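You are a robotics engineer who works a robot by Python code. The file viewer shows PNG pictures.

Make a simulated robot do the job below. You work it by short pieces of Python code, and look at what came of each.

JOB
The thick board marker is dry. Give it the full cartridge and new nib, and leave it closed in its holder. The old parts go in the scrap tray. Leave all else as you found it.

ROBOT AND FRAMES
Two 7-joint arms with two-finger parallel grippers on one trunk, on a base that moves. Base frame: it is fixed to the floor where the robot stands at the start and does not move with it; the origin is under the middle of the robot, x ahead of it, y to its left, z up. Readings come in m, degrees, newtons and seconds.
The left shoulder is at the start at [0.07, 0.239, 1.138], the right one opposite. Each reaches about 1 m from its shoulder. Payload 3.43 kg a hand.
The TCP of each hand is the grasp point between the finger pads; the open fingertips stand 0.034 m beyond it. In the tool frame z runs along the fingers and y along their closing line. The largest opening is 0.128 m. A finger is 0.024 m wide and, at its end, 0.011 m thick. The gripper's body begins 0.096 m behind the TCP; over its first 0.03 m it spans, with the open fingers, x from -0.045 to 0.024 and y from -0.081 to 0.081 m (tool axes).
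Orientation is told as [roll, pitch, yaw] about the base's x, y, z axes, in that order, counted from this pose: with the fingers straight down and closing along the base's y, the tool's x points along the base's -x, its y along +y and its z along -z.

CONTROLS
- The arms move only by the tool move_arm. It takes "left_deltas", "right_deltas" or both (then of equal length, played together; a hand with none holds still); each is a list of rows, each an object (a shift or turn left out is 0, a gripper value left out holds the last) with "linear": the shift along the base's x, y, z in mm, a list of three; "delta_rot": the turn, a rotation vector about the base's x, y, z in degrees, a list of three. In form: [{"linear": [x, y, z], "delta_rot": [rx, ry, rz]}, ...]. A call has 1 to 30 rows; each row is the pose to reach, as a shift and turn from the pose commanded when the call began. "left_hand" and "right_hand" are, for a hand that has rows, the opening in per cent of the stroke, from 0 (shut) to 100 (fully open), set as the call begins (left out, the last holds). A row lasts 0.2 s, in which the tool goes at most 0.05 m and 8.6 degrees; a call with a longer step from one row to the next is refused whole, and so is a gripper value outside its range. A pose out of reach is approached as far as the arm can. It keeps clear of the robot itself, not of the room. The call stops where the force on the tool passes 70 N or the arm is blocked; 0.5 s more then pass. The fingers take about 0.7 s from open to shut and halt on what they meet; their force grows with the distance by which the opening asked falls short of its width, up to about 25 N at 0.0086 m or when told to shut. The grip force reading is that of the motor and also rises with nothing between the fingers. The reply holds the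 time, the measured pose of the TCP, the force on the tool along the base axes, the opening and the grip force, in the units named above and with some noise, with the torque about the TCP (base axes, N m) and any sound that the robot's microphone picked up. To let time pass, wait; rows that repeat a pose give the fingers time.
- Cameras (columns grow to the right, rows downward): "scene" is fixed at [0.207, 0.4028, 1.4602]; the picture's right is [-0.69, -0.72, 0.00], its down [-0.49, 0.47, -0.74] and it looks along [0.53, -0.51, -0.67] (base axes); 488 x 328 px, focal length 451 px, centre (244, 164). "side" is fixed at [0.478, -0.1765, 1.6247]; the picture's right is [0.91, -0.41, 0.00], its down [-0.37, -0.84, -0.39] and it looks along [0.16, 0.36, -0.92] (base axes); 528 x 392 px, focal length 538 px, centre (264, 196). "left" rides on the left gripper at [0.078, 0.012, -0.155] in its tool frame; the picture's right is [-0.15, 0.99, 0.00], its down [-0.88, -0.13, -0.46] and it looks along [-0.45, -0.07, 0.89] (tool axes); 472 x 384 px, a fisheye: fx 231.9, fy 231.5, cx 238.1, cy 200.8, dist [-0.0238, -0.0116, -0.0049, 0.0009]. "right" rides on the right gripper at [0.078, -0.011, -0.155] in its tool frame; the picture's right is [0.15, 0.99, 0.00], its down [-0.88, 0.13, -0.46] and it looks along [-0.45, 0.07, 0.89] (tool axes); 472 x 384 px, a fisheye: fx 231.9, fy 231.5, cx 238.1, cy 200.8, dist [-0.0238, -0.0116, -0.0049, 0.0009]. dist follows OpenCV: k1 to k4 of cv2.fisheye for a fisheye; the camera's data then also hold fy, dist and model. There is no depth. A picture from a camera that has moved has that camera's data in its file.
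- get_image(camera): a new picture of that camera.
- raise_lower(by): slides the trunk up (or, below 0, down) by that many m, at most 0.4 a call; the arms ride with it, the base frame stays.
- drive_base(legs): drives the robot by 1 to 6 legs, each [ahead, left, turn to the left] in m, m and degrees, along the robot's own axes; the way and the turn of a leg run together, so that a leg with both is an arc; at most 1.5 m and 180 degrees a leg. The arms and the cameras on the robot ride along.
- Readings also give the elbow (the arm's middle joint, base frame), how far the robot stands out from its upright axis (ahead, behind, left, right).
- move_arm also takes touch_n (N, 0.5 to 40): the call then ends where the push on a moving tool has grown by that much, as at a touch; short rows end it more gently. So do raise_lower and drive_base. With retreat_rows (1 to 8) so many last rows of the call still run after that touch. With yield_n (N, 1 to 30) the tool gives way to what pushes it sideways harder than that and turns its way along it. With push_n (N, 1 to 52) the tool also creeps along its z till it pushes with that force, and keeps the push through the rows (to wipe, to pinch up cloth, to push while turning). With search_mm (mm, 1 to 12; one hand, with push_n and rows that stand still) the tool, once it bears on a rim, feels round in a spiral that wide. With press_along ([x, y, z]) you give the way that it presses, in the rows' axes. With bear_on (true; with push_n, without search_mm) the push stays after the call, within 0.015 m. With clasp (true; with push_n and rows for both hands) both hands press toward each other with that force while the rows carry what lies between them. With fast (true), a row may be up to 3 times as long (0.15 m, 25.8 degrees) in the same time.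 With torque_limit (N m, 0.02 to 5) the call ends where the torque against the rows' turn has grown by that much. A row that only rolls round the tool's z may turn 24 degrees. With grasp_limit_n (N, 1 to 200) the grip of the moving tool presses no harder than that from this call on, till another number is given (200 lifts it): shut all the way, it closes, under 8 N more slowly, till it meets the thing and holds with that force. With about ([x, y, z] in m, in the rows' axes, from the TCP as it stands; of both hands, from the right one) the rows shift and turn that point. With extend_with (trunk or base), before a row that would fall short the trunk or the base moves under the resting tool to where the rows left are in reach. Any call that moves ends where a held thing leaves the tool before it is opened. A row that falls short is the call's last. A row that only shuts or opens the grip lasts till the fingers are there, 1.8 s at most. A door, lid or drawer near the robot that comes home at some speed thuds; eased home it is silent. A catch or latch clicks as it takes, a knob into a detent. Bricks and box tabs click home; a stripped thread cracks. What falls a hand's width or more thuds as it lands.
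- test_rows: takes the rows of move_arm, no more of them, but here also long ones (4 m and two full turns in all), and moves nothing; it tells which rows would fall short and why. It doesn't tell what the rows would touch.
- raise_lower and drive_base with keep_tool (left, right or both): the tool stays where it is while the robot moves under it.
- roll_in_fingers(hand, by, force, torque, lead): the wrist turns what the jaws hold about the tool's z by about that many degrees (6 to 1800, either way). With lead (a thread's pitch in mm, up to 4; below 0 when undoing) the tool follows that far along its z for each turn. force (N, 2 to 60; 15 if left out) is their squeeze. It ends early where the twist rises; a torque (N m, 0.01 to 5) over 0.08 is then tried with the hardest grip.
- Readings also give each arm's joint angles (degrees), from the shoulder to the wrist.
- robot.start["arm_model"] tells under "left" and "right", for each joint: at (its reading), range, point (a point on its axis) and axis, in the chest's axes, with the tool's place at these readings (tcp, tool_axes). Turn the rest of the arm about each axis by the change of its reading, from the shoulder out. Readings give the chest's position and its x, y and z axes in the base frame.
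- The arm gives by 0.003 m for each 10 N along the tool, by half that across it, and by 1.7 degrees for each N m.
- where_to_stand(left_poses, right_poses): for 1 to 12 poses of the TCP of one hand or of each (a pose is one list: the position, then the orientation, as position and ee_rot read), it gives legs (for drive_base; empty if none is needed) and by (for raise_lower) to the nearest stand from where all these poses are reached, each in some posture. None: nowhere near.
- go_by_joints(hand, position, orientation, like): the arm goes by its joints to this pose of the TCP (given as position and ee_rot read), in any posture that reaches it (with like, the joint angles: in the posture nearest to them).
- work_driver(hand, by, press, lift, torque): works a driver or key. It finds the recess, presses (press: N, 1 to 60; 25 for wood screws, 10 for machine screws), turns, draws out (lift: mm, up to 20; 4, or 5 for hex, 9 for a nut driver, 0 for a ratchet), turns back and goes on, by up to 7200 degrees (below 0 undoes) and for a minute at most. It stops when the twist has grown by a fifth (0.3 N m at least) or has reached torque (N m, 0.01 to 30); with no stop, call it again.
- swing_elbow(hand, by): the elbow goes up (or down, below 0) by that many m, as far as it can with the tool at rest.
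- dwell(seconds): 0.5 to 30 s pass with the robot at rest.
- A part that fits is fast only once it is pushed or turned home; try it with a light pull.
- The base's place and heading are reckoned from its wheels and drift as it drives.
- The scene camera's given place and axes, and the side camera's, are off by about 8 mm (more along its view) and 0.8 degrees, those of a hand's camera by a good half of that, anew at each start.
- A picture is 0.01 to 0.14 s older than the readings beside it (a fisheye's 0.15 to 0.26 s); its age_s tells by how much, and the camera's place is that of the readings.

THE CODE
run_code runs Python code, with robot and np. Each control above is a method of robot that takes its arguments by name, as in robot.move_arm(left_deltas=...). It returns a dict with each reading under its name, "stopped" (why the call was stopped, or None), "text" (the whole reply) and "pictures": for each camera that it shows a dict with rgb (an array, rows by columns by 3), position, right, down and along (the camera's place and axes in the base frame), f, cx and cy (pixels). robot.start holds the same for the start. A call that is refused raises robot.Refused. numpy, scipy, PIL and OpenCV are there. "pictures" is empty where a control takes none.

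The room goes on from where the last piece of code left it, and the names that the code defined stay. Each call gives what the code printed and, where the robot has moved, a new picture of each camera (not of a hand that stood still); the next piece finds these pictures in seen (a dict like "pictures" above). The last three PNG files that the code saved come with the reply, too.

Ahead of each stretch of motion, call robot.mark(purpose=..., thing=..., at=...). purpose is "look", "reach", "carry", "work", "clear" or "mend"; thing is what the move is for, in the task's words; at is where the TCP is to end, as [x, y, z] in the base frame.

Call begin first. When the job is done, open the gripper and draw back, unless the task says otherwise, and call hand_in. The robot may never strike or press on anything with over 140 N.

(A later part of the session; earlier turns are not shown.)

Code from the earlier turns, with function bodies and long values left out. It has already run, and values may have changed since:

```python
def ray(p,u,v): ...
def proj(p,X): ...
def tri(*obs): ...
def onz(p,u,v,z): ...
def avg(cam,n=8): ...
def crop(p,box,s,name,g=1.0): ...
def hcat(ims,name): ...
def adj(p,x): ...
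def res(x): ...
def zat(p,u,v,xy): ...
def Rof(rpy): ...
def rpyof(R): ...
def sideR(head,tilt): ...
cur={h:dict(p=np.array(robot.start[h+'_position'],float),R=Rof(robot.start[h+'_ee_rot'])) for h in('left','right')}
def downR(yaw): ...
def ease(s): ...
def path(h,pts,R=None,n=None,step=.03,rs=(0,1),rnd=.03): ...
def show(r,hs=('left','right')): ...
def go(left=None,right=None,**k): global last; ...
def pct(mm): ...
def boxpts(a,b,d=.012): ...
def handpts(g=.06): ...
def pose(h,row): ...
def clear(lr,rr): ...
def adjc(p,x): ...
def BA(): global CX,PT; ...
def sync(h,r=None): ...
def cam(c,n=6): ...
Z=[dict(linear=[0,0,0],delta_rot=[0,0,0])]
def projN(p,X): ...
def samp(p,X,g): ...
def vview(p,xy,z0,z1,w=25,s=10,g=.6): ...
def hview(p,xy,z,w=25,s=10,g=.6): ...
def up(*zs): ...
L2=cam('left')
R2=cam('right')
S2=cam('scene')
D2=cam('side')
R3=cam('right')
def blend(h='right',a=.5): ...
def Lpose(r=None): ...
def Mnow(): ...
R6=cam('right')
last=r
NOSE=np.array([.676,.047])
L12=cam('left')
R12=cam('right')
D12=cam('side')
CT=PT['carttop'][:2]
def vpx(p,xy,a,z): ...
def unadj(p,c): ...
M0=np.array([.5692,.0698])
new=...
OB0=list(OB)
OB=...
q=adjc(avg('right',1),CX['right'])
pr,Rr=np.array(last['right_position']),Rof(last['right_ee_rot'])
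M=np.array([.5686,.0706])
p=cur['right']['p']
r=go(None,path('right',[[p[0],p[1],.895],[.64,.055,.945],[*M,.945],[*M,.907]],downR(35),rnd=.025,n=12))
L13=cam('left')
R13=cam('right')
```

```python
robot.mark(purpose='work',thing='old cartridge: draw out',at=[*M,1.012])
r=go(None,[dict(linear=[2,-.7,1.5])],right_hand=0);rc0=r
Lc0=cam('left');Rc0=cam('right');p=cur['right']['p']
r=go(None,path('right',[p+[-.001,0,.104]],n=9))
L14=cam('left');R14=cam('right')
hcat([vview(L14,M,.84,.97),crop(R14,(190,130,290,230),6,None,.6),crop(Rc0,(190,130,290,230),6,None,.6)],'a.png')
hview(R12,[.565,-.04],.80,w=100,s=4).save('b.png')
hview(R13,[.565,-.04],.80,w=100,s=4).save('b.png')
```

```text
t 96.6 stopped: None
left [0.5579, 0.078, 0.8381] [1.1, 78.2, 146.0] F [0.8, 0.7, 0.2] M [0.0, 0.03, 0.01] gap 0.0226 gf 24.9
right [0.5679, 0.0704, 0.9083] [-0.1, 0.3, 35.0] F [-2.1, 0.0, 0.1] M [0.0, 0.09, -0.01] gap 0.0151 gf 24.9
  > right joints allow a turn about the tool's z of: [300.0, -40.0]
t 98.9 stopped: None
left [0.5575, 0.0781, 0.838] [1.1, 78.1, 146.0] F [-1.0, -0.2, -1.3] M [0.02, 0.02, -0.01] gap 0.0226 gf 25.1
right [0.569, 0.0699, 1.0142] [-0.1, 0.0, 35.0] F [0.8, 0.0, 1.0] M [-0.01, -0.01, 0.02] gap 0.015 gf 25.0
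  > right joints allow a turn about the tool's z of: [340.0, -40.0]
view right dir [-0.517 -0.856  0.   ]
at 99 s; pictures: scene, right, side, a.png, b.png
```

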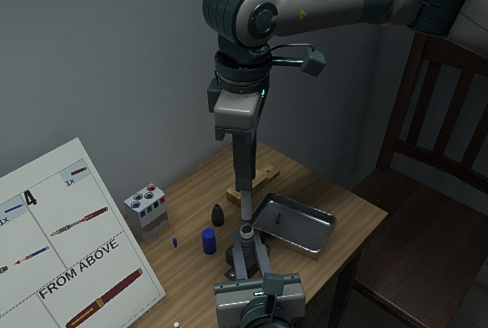

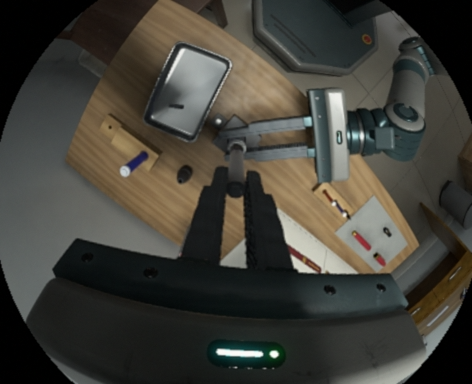

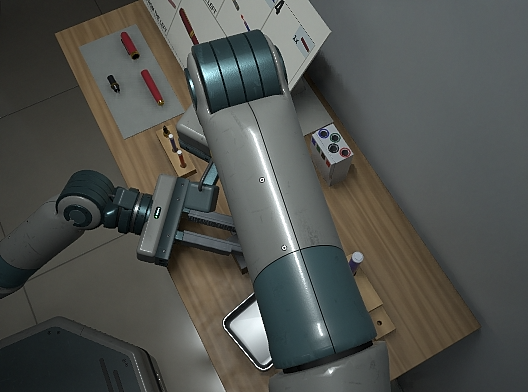

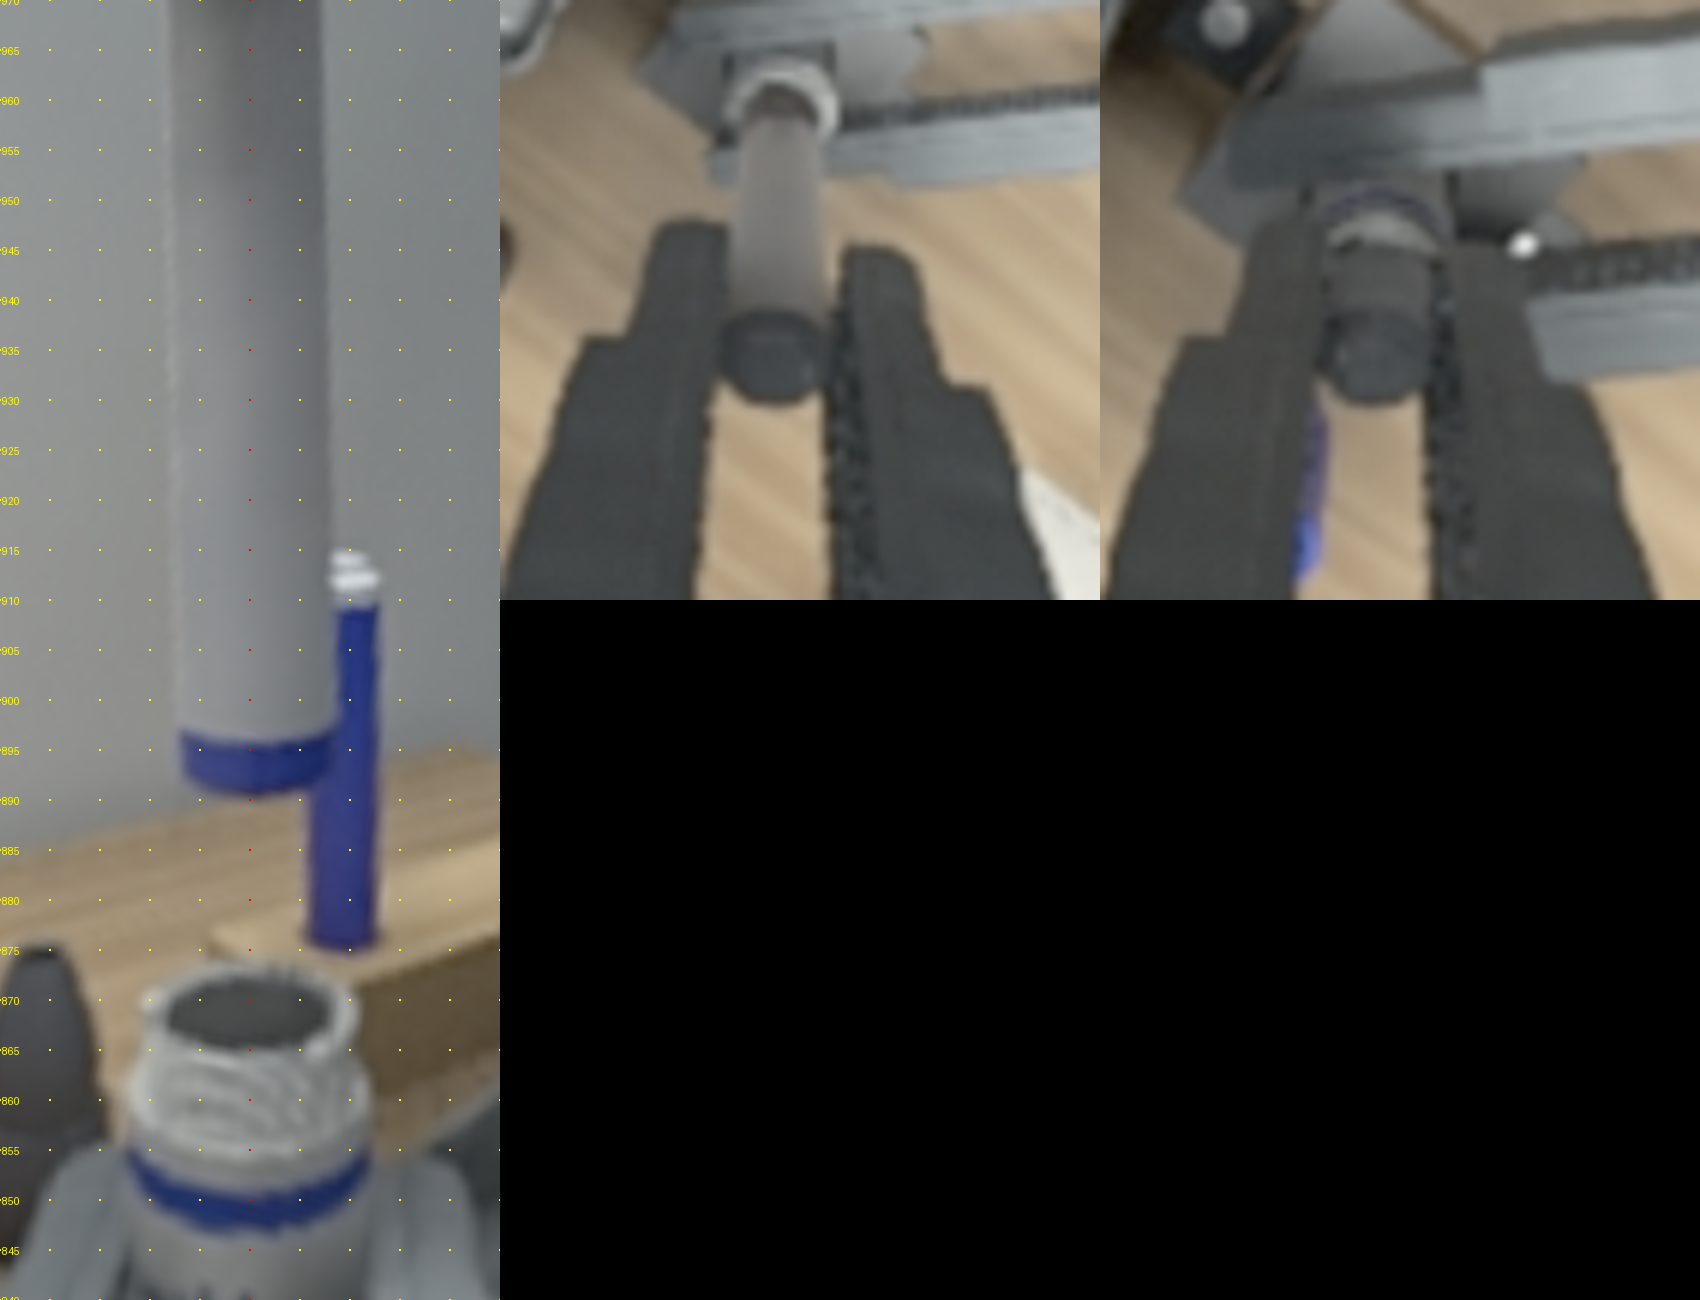

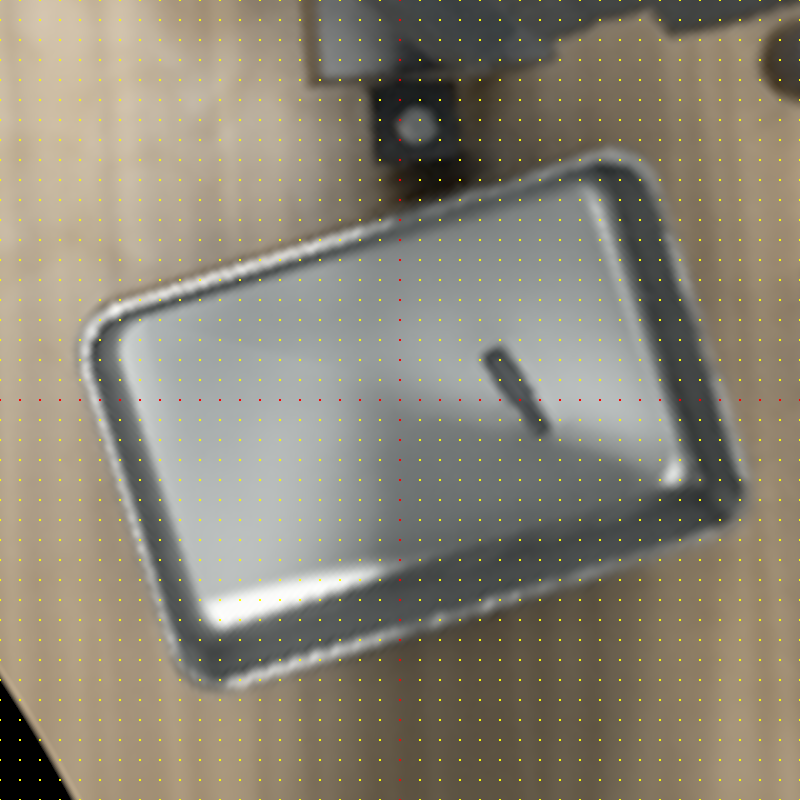

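```python
rc1=r;blend()
for tilt in(50,60,65):
    Rt=Rof([0,-tilt,17.5]);T2=np.array([.610,-.012,.7885])-Rt[:,2]*.121
    rows=path('right',[[.535,-.03,.985],T2+[0,0,.05],T2],Rt,rnd=.05,rs=(.1,.9),n=16)
    print(tilt,T2,Rt[:,2],robot.test_rows(right_deltas=rows)['text'])
sync('left');print(clear(None,rows))
print(np.array([pose('right',w)[0]+pose('right',w)[1][:,2]*.121 for w in rows]).round(3))
```

```text
50 [ 0.52159866 -0.03987283  0.8662773 ] [ 0.73058957  0.23035401 -0.64278761] every row is in reach
60 [ 0.51006088 -0.04351068  0.849     ] [ 0.82594311  0.26041886 -0.5       ] right hand would fall short: row 13, 14, 15, 16 (row 13: joint 4, 5 at its end (1 is at the shoulder); short by 0.01 m and 3.0 degrees; another posture of the arm reaches the last pose; with extend_with the robot looks for a place from which the rows are in reach)
65 [ 0.50541231 -0.04497637  0.83963681] [ 0.8643611   0.27253201 -0.42261826] right hand would fall short: row 11, 12, 13, 14, 15, 16 (row 11: joint 4 at its end (1 is at the shoulder); short by 0.004 m and 1.0 degrees; another posture of the arm reaches the last pose; with extend_with the robot looks for a place from which the rows are in reach)
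[[0.082 0.027 0.184 0.813 0.977]
 [0.085 0.027 0.19  0.813 0.974]
 [0.089 0.027 0.196 0.813 0.97 ]
 [0.095 0.027 0.204 0.813 0.964]
 [0.099 0.027 0.213 0.813 0.958]
 [0.094 0.027 0.219 0.813 0.95 ]
 [0.086 0.027 0.223 0.813 0.938]
 [0.075 0.027 0.226 0.813 0.922]
 [0.062 0.027 0.226 0.813 0.905]
 [0.05  0.027 0.226 0.813 0.888]
 [0.041 0.027 0.227 0.813 0.872]
 [0.035 0.027 0.228 0.813 0.857]
 [0.03  0.027 0.229 0.813 0.843]
 [0.025 0.027 0.229 0.813 0.823]
 [0.025 0.027 0.229 0.813 0.812]
 [0.025 0.027 0.228 0.813 0.804]]
[[ 0.567  0.063  0.89 ]
 [ 0.563  0.053  0.887]
 [ 0.564  0.042  0.884]
 [ 0.569  0.032  0.881]
 [ 0.574  0.021  0.878]
 [ 0.579  0.01   0.874]
 [ 0.584  0.     0.868]
 [ 0.588 -0.006  0.858]
 [ 0.593 -0.009  0.848]
 [ 0.597 -0.009  0.839]
 [ 0.601 -0.01   0.83 ]
 [ 0.604 -0.011  0.823]
 [ 0.608 -0.012  0.816]
 [ 0.61  -0.012  0.807]
 [ 0.61  -0.012  0.796]
 [ 0.61  -0.012  0.788]]
at 99 s; pictures: scene, side
```

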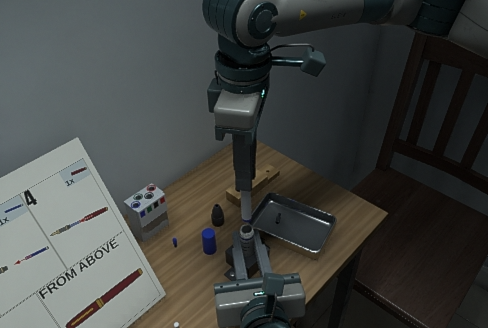

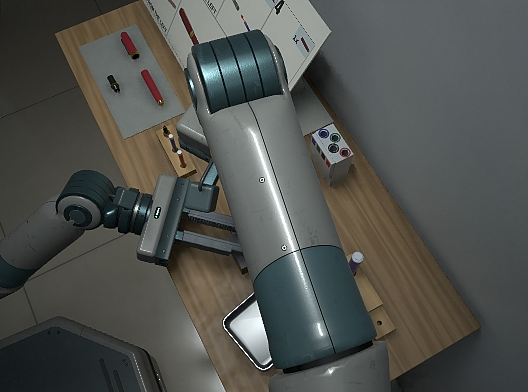

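```python
for tilt in(58,54,50,46):
    Rt=Rof([0,-tilt,30]);T2=np.array([.607,-.010,.7895])-Rt[:,2]*.121
    rows=path('right',[[.545,-.035,.995],T2+[0,0,.045],T2],Rt,rnd=.05,rs=(.08,.9),n=13)
    t=robot.test_rows(right_deltas=rows)['text'];print(tilt,T2,t)
    if 'every row' in t:break
c=clear(None,rows);print(c.min(0));print(np.array([pose('right',w)[0]+pose('right',w)[1][:,2]*.121 for w in rows]).round(3))
if 'every row' in t and c[:,0].min()>.04:
    robot.mark(purpose='carry',thing='old cartridge to the scrap tray',at=list(T2))
    r=go(None,rows)
    L15=cam('left');S15=cam('scene');crop(L15,(150,60,440,260),4,'a.png',.7)
```

```text
58 [ 0.51813383 -0.06130691  0.85362023] right hand would fall short: row 11, 12, 13 (row 11: joint 4, 5 at its end (1 is at the shoulder); short by 0.008 m and 2.0 degrees; another posture of the arm reaches the last pose; with extend_with the robot looks for a place from which the rows are in reach)
54 [ 0.52222386 -0.05894553  0.86062202] every row is in reach
[0.032 0.027 0.185 0.813 0.829]
[[ 0.567  0.061  0.891]
 [ 0.566  0.048  0.888]
 [ 0.571  0.037  0.886]
 [ 0.576  0.024  0.884]
 [ 0.582  0.01   0.881]
 [ 0.587 -0.002  0.873]
 [ 0.591 -0.009  0.861]
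 [ 0.595 -0.011  0.847]
 [ 0.599 -0.011  0.834]
 [ 0.603 -0.011  0.823]
 [ 0.607 -0.01   0.813]
 [ 0.607 -0.01   0.799]
 [ 0.607 -0.01   0.79 ]]
at 99 s; pictures: scene, side
```

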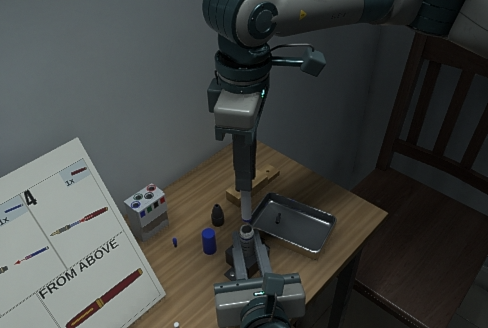

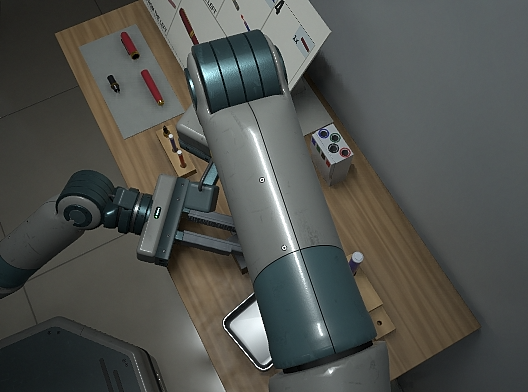

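```python
robot.mark(purpose='carry',thing='old cartridge to the scrap tray',at=list(T2))
r=go(None,rows)
L15=cam('left');S15=cam('scene');crop(L15,(150,60,440,260),4,'a.png',.7);crop(cam('right'),(120,60,360,260),4,'b.png',.7)
```

```text
t 102.5 stopped: None
left [0.5576, 0.0765, 0.8382] [0.9, 78.1, 145.8] F [-0.3, 0.2, -0.7] M [0.0, 0.01, 0.02] gap 0.0226 gf 25.0
right [0.521, -0.0594, 0.8611] [0.2, -53.9, 29.9] F [-0.5, 0.4, -0.2] M [-0.02, 0.0, 0.01] gap 0.015 gf 25.0
  > right joints allow a turn about the tool's z of: [310.0, -40.0]
at 102 s; pictures: scene, right, side, a.png, b.png
```

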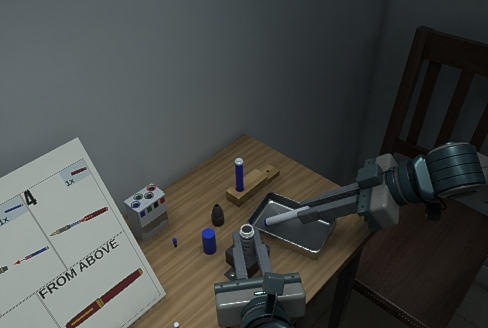

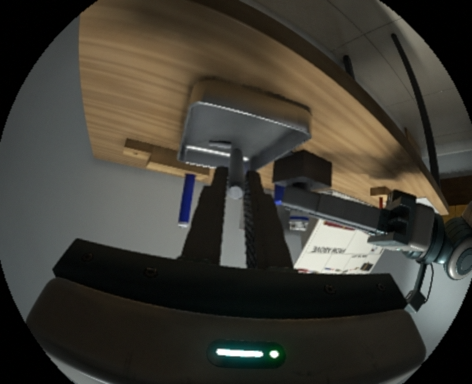

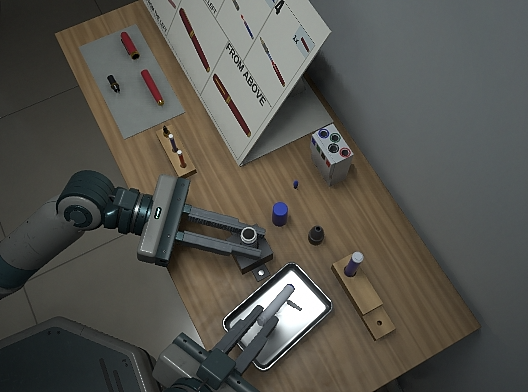

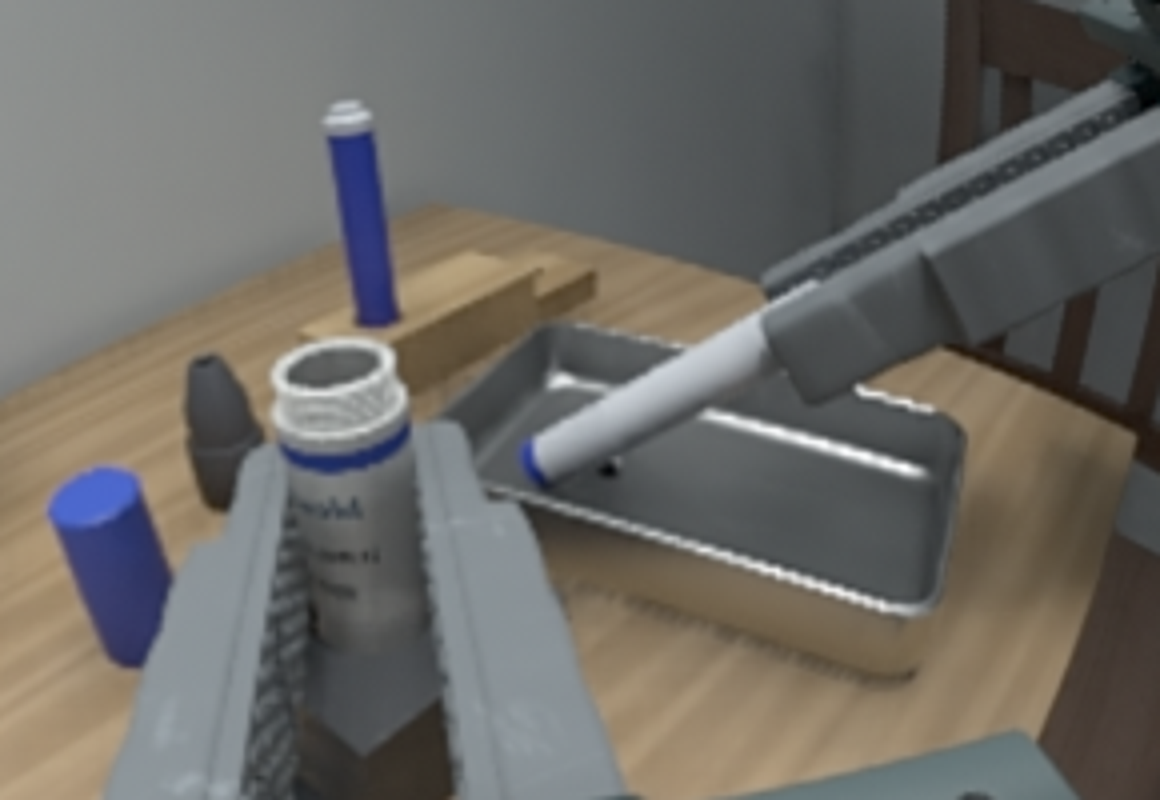

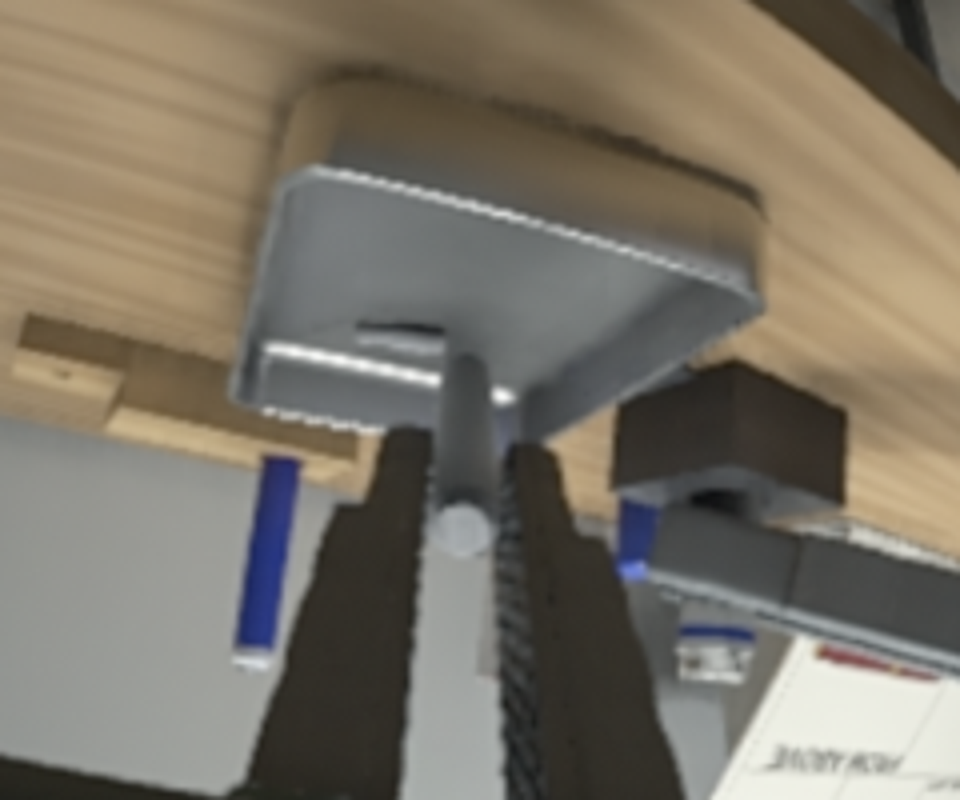

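```python
robot.mark(purpose='clear',thing='old cartridge',at=list(T2))
go(None,Z,right_hand=pct(34))
CT=np.array([.6965,-.0295]);p=cur['right']['p']
rows=path('right',[[.56,-.055,.955],[*CT,.965],[*CT,.903]],downR(35),rnd=.04,rs=(0,.75),n=15)
print(np.array([pose('right',w)[0]+pose('right',w)[1][:,2]*.034 for w in rows]).round(3),clear(None,rows).min(0))
robot.mark(purpose='reach',thing='full cartridge',at=[*CT,.903])
r=go(None,rows)
L16=cam('left');R16=cam('right')
hcat([vview(L16,CT,.83,.91),hview(R16,CT,.885),crop(R16,(190,130,290,230),6,None,.6)],'a.png')
```

```text
t 103.2 stopped: None
left [0.5575, 0.0765, 0.8384] [0.8, 78.2, 145.6] F [0.1, -0.3, -0.1] M [-0.03, -0.01, 0.01] gap 0.0226 gf 25.7
right [0.5212, -0.0591, 0.8611] [0.4, -53.8, 29.8] F [-1.4, 0.1, -0.5] M [0.0, 0.01, 0.0] gap 0.0336 gf 0.0
  > right joints allow a turn about the tool's z of: [310.0, -40.0]
[[ 0.549 -0.045  0.848]
 [ 0.553 -0.045  0.859]
 [ 0.557 -0.045  0.873]
 [ 0.563 -0.046  0.889]
 [ 0.57  -0.046  0.906]
 [ 0.585 -0.045  0.92 ]
 [ 0.604 -0.042  0.925]
 [ 0.625 -0.04   0.926]
 [ 0.645 -0.037  0.927]
 [ 0.665 -0.035  0.928]
 [ 0.684 -0.032  0.924]
 [ 0.695 -0.03   0.909]
 [ 0.696 -0.029  0.892]
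 [ 0.696 -0.029  0.879]
 [ 0.696 -0.029  0.869]] [0.032 0.027 0.109 0.813 0.837]
t 106.6 stopped: None
left [0.5575, 0.077, 0.8382] [0.9, 78.2, 145.8] F [0.1, 0.2, 0.5] M [0.02, -0.01, -0.02] gap 0.0226 gf 24.6
right [0.6967, -0.0288, 0.9026] [-0.2, -0.1, 35.3] F [0.1, 0.6, 0.2] M [0.03, 0.01, -0.03] gap 0.0336 gf 0.0
  > right joints allow a turn about the tool's z of: [330.0, -10.0]
view right dir [-0.571 -0.821  0.   ]
at 107 s; pictures: scene, right, side, a.png
```

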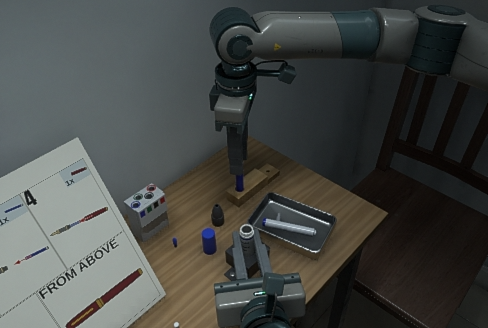

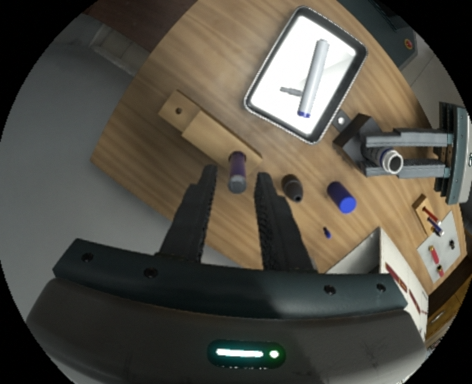

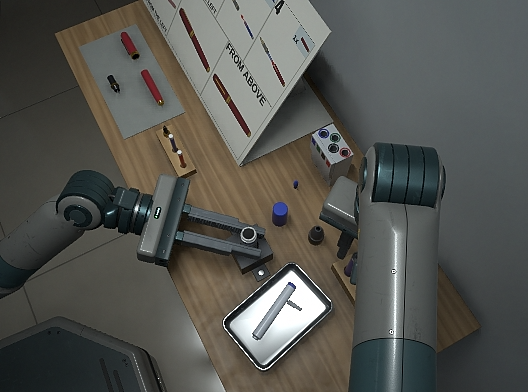

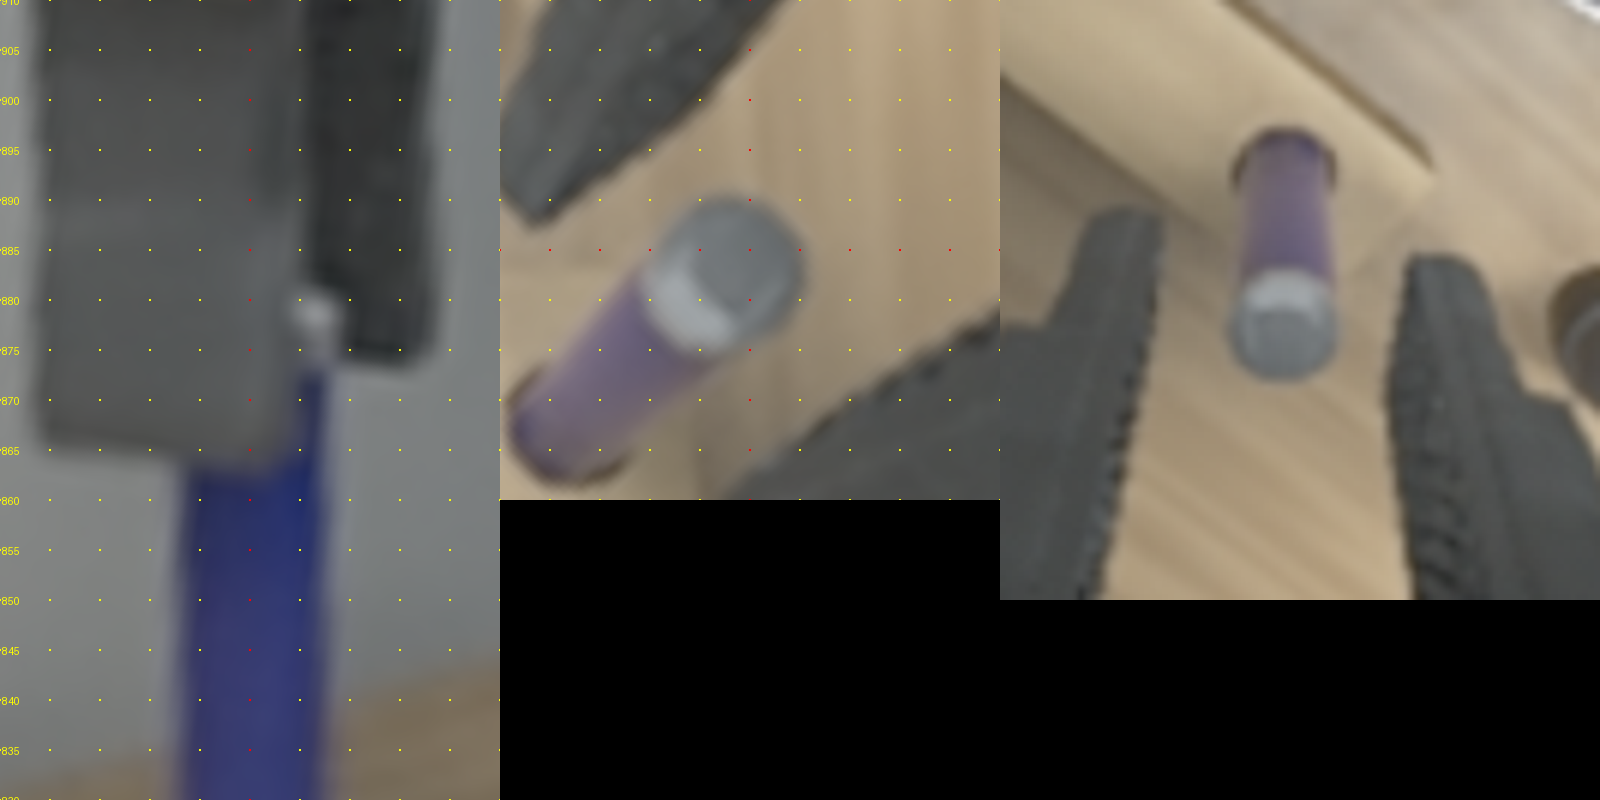

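```python
r=go(None,[dict(linear=[-1,-.2,-2])],right_hand=0);blend()
p=cur['right']['p'];M=np.array([.5685,.070])
robot.mark(purpose='carry',thing='full cartridge to the barrel',at=[*M,1.0])
r=go(None,path('right',[[p[0],p[1],.975],[.63,.022,1.016],[*M,1.014],[*M,1.000]],downR(35),rnd=.035,n=14))
L17=cam('left');R17=cam('right');S17=cam('scene')
hcat([vview(L17,M,.85,.97),crop(R17,(210,130,260,205),14,None,.6)],'a.png')
```

```text
t 107.3 stopped: None
left [0.5573, 0.077, 0.8384] [0.9, 78.2, 145.8] F [0.1, -0.6, -0.7] M [-0.02, -0.01, -0.03] gap 0.0226 gf 24.8
right [0.6954, -0.0306, 0.9026] [-0.3, -0.2, 34.8] F [1.0, -0.1, 3.5] M [0.03, -0.09, -0.03] gap 0.0148 gf 24.9
  > right joints allow a turn about the tool's z of: [330.0, -10.0]
t 110.6 stopped: None
left [0.5577, 0.0777, 0.8373] [1.0, 78.2, 145.9] F [0.2, -0.5, 0.1] M [0.0, 0.04, 0.0] gap 0.0226 gf 25.9
right [0.5684, 0.0712, 0.9975] [-0.1, 0.0, 34.7] F [-0.1, -0.8, -0.2] M [-0.03, 0.01, -0.02] gap 0.0148 gf 24.6
  > right joints allow a turn about the tool's z of: [340.0, -40.0]
view right dir [-0.53  -0.848  0.   ]
at 111 s; pictures: scene, right, side, a.png
```

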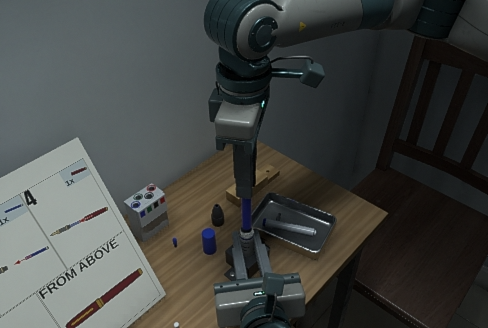

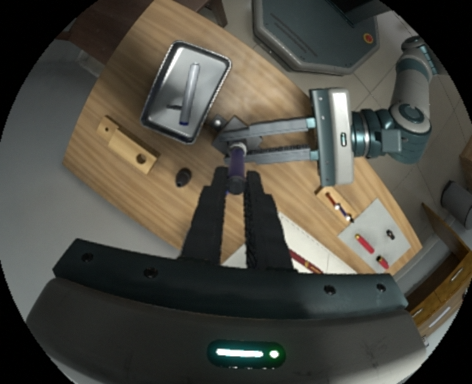

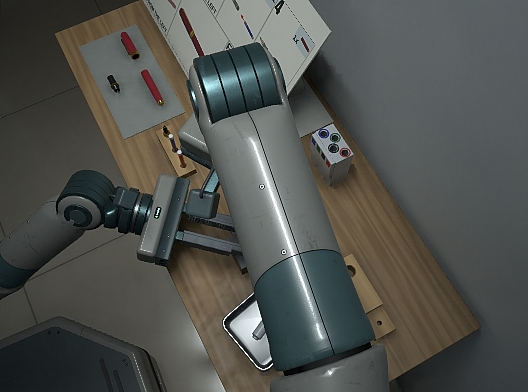

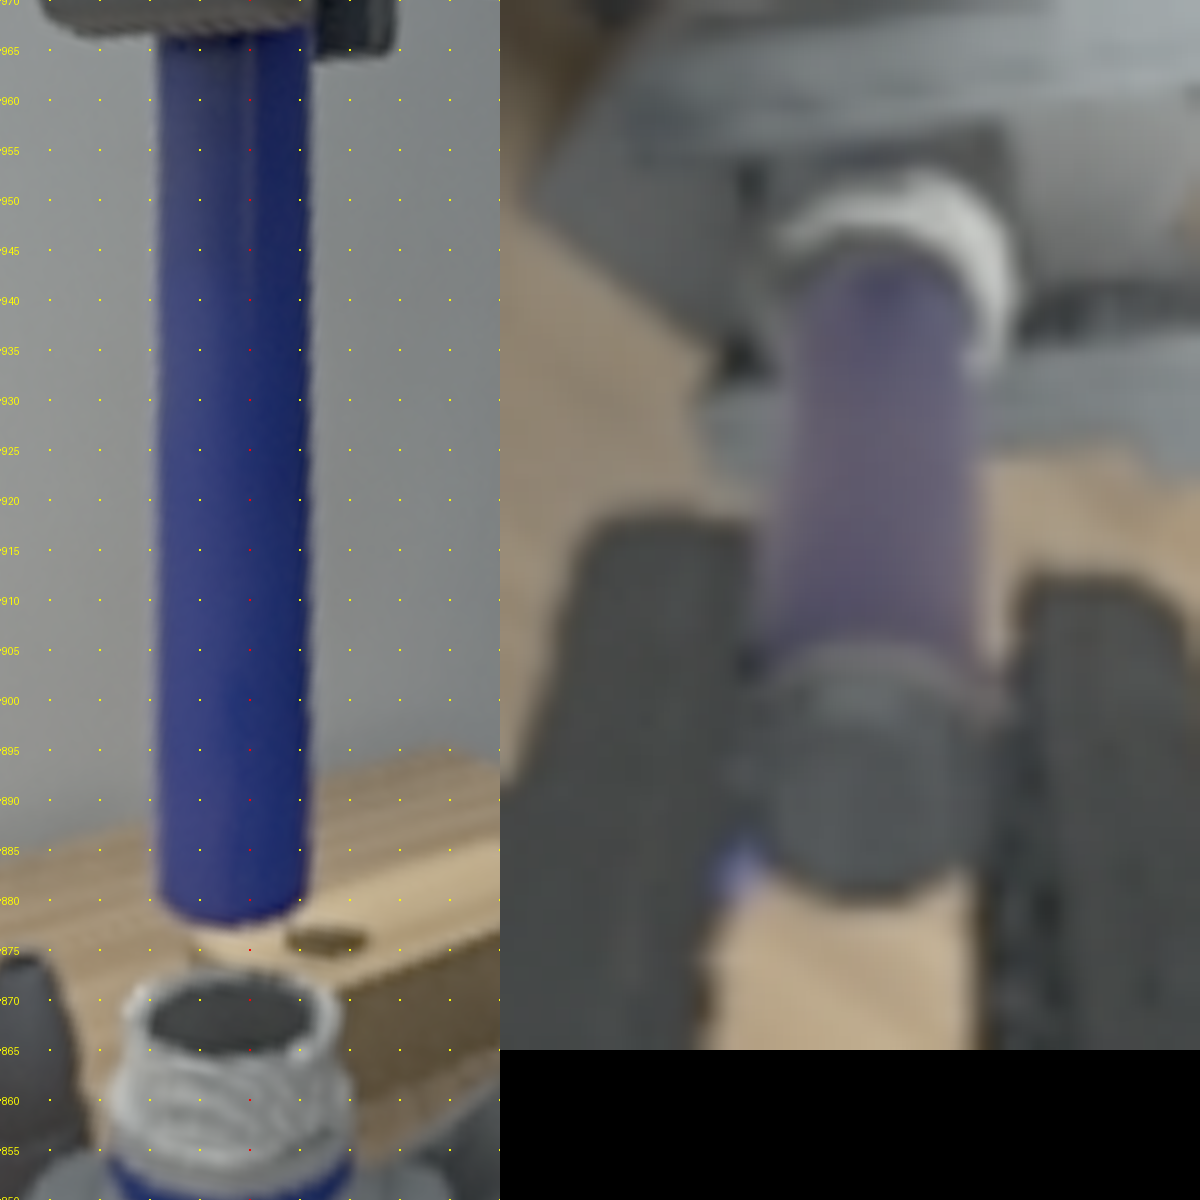

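```python
robot.mark(purpose='carry',thing='full cartridge into the barrel',at=[*M,.905])
rows=[dict(linear=[.3,-.2,-z]) for z in list(np.arange(5,95,5.))+[94.,97.]]
r=go(None,rows,touch_n=4)
L18=cam('left');R18=cam('right')
hcat([crop(Lc0,(205,100,275,200),7,None,.5),crop(L18,(205,100,275,200),7,None,.5),crop(R18,(210,140,260,205),11,None,.6)],'a.png')
```

```text
t 115.3 stopped: stopped in row 20 (right hand): the force on the tool changed by as much as was asked; the commanded pose now lies on the row's line, as far along as the tool got
left [0.5577, 0.0782, 0.8376] [0.9, 78.2, 145.8] F [-0.3, 0.8, -1.7] M [0.02, 0.05, -0.01] gap 0.0226 gf 25.4
right [0.5678, 0.0702, 0.9075] [-0.2, -0.1, 34.8] F [-0.3, -2.0, 0.9] M [-0.01, 0.01, 0.01] gap 0.0147 gf 24.6
  > right joints allow a turn about the tool's z of: [300.0, -40.0]
  > stopped in row 20 (right hand): the force on the tool changed by as much as was asked; the commanded pose now lies on the row's line, as far along as the tool got
at 115 s; pictures: scene, right, side, a.png
```

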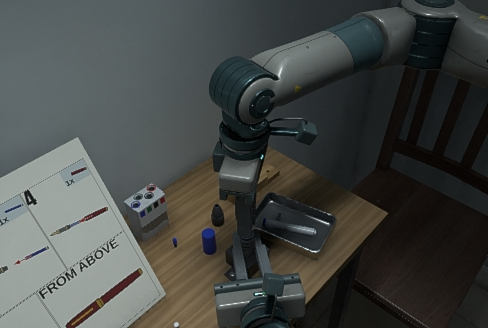

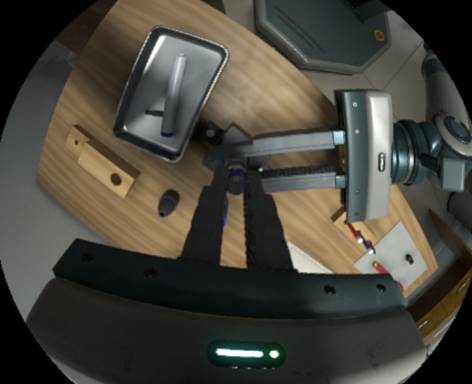

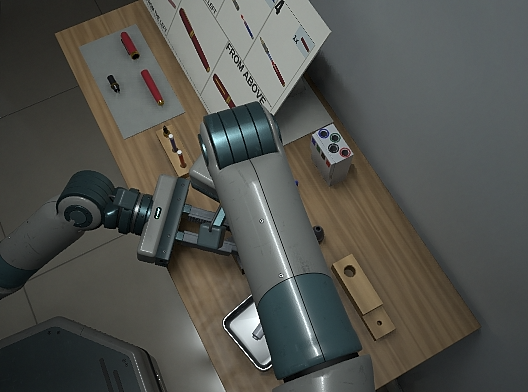

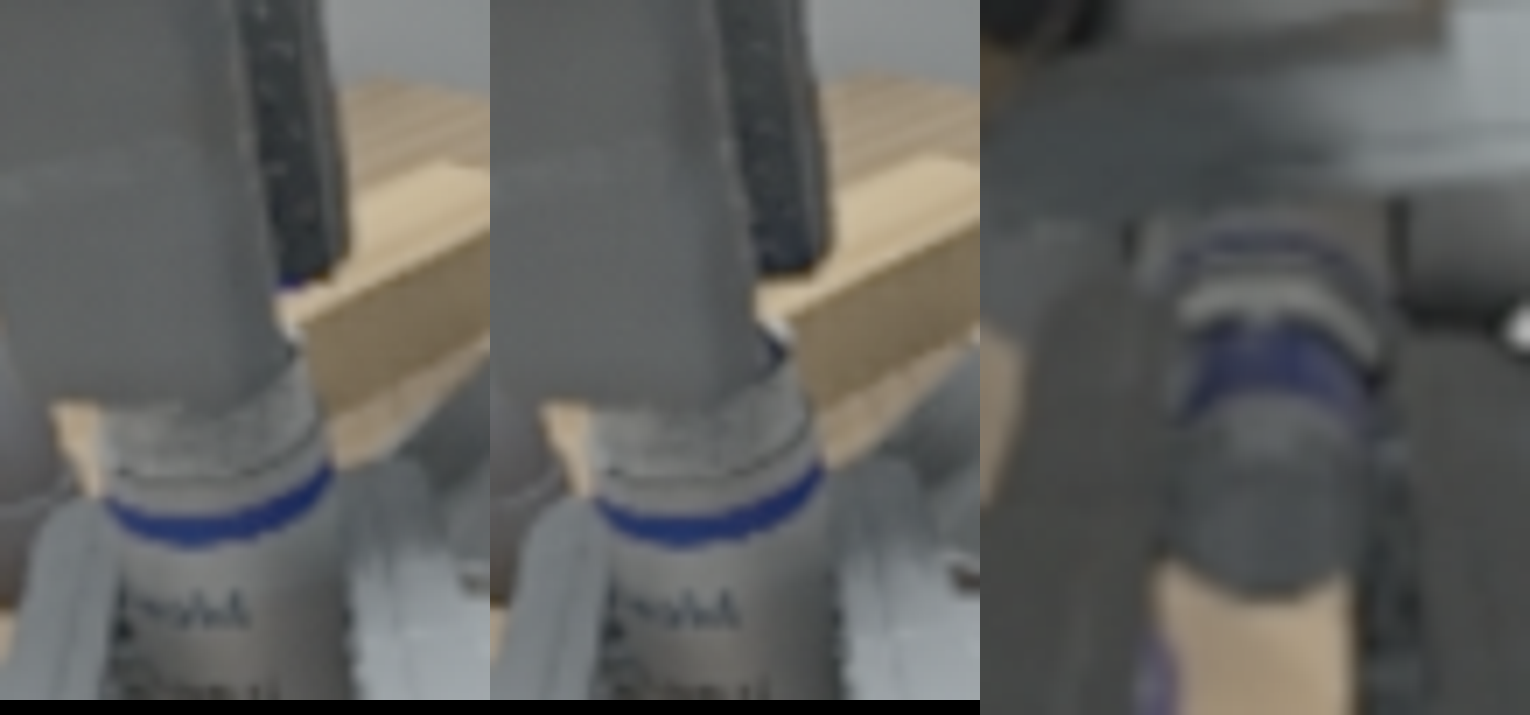

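```python
robot.mark(purpose='clear',thing='full cartridge',at=list(cur['right']['p']))
go(None,Z,right_hand=pct(38));blend()
p=cur['right']['p'];NOSE=np.array([.6768,.0466])
robot.mark(purpose='reach',thing='marker front piece',at=[*NOSE,.8175])
r=go(None,path('right',[[p[0],p[1],.945],[.63,.056,.945],[*NOSE,.895],[*NOSE,.8175]],downR(35),rnd=.02,n=12))
L19=cam('left');R19=cam('right')
hcat([crop(L12,(205,100,275,200),6,None,.7),crop(L19,(205,100,275,200),6,None,.7),crop(R12,(205,150,270,220),7,None,.6),crop(R19,(205,150,270,220),7,None,.6)],'a.png')
```

```text
t 115.7 stopped: None
left [0.5573, 0.0785, 0.8378] [1.0, 78.2, 145.8] F [0.2, 1.0, -0.8] M [0.01, -0.04, -0.01] gap 0.0226 gf 24.8
right [0.5674, 0.0706, 0.9074] [-0.2, 0.0, 34.8] F [0.8, 0.6, -0.2] M [0.03, 0.0, 0.0] gap 0.0376 gf 0.1
  > right joints allow a turn about the tool's z of: [300.0, -40.0]
t 118.6 stopped: None
left [0.5572, 0.0785, 0.8375] [1.0, 78.2, 145.8] F [0.2, 0.8, -0.9] M [-0.05, 0.02, -0.01] gap 0.0226 gf 25.1
right [0.6775, 0.0457, 0.8169] [0.1, 0.0, 35.3] F [0.0, -0.4, -0.9] M [-0.03, 0.02, 0.0] gap 0.0376 gf 0.1
  > right joints allow a turn about the tool's z of: [330.0, -20.0]
at 119 s; pictures: scene, right, side, a.png
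```

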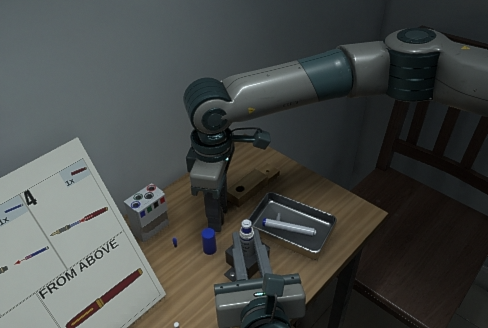

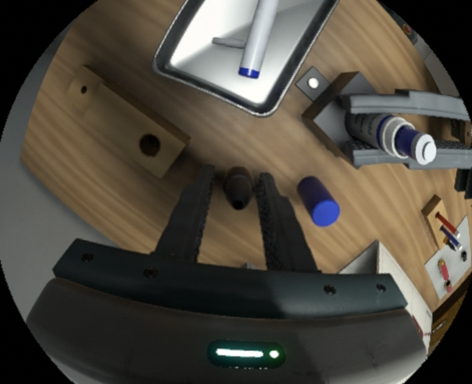

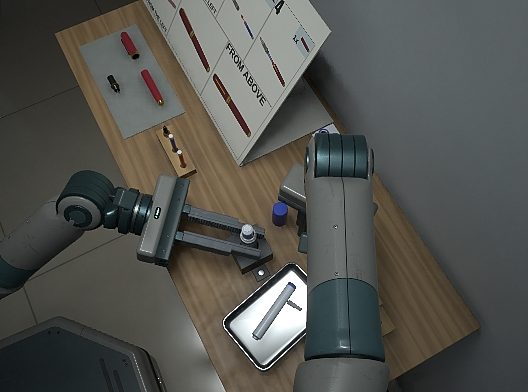

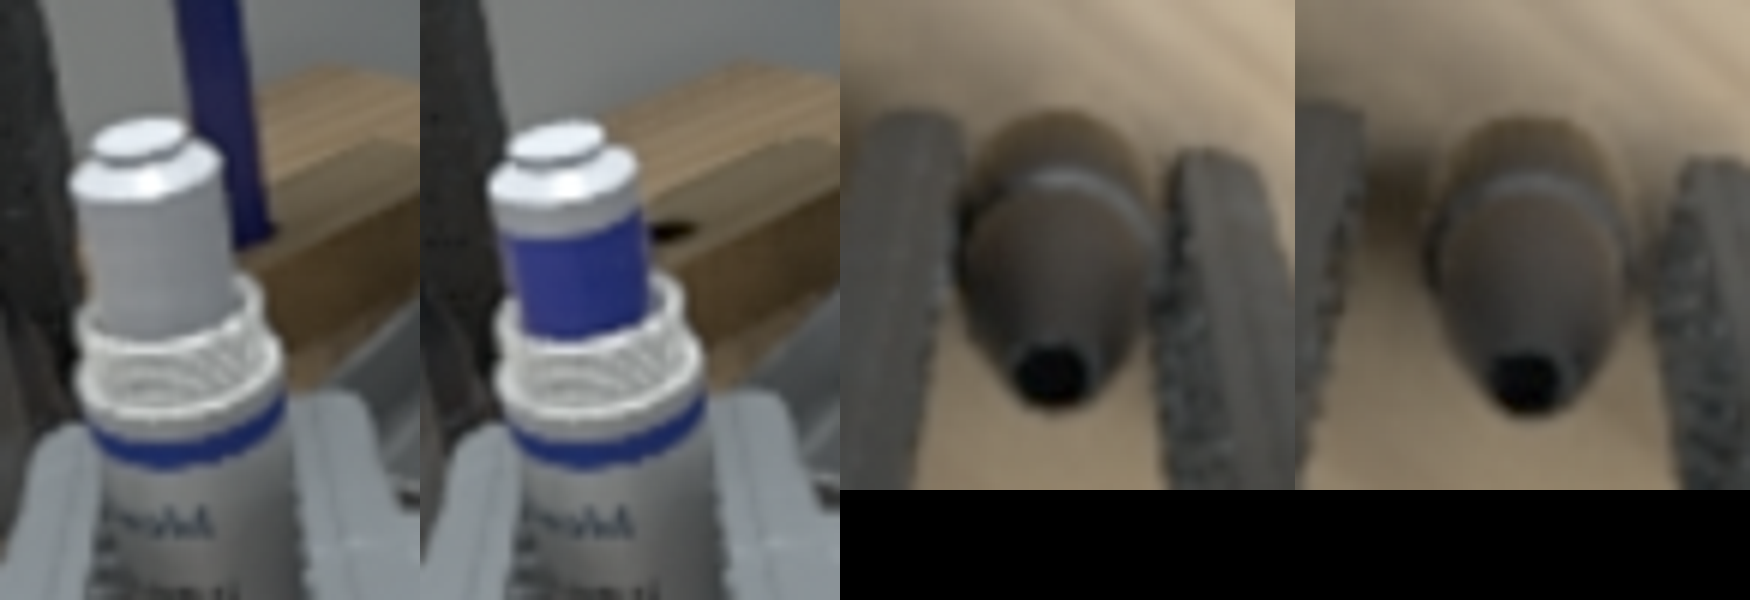

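```python
r=go(None,[dict(linear=[-1.1,1.5,0])],right_hand=0);blend()
p=cur['right']['p'];M=np.array([.5687,.0705])
robot.mark(purpose='carry',thing='marker front piece onto the barrel',at=[*M,.933])
r=go(None,path('right',[[p[0],p[1],.89],[.63,.057,.958],[*M,.958],[*M,.933]],downR(40),rnd=.025,n=12))
L20=cam('left');R20=cam('right')
hcat([vview(L20,M,.84,.93),crop(R20,(210,140,260,215),12,None,.6)],'a.png')
```

```text
t 119.2 stopped: None
left [0.5573, 0.0786, 0.8374] [1.0, 78.2, 145.9] F [0.2, -1.3, -0.3] M [-0.01, 0.03, 0.03] gap 0.0226 gf 25.0
right [0.6758, 0.0464, 0.8163] [0.1, 0.1, 35.3] F [0.1, 0.0, 0.1] M [0.0, -0.02, -0.03] gap 0.0249 gf 24.9
  > right joints allow a turn about the tool's z of: [330.0, -20.0]
t 122.1 stopped: None
left [0.5574, 0.0784, 0.8375] [1.0, 78.2, 145.8] F [0.6, 0.0, -0.7] M [0.03, 0.0, 0.01] gap 0.0226 gf 25.6
right [0.5692, 0.0706, 0.932] [0.5, 0.0, 40.0] F [-0.2, 0.3, 0.3] M [0.01, 0.0, 0.01] gap 0.0249 gf 24.9
  > right joints allow a turn about the tool's z of: [310.0, -30.0]
view right dir [-0.511 -0.859  0.   ]
at 122 s; pictures: scene, right, side, a.png
```

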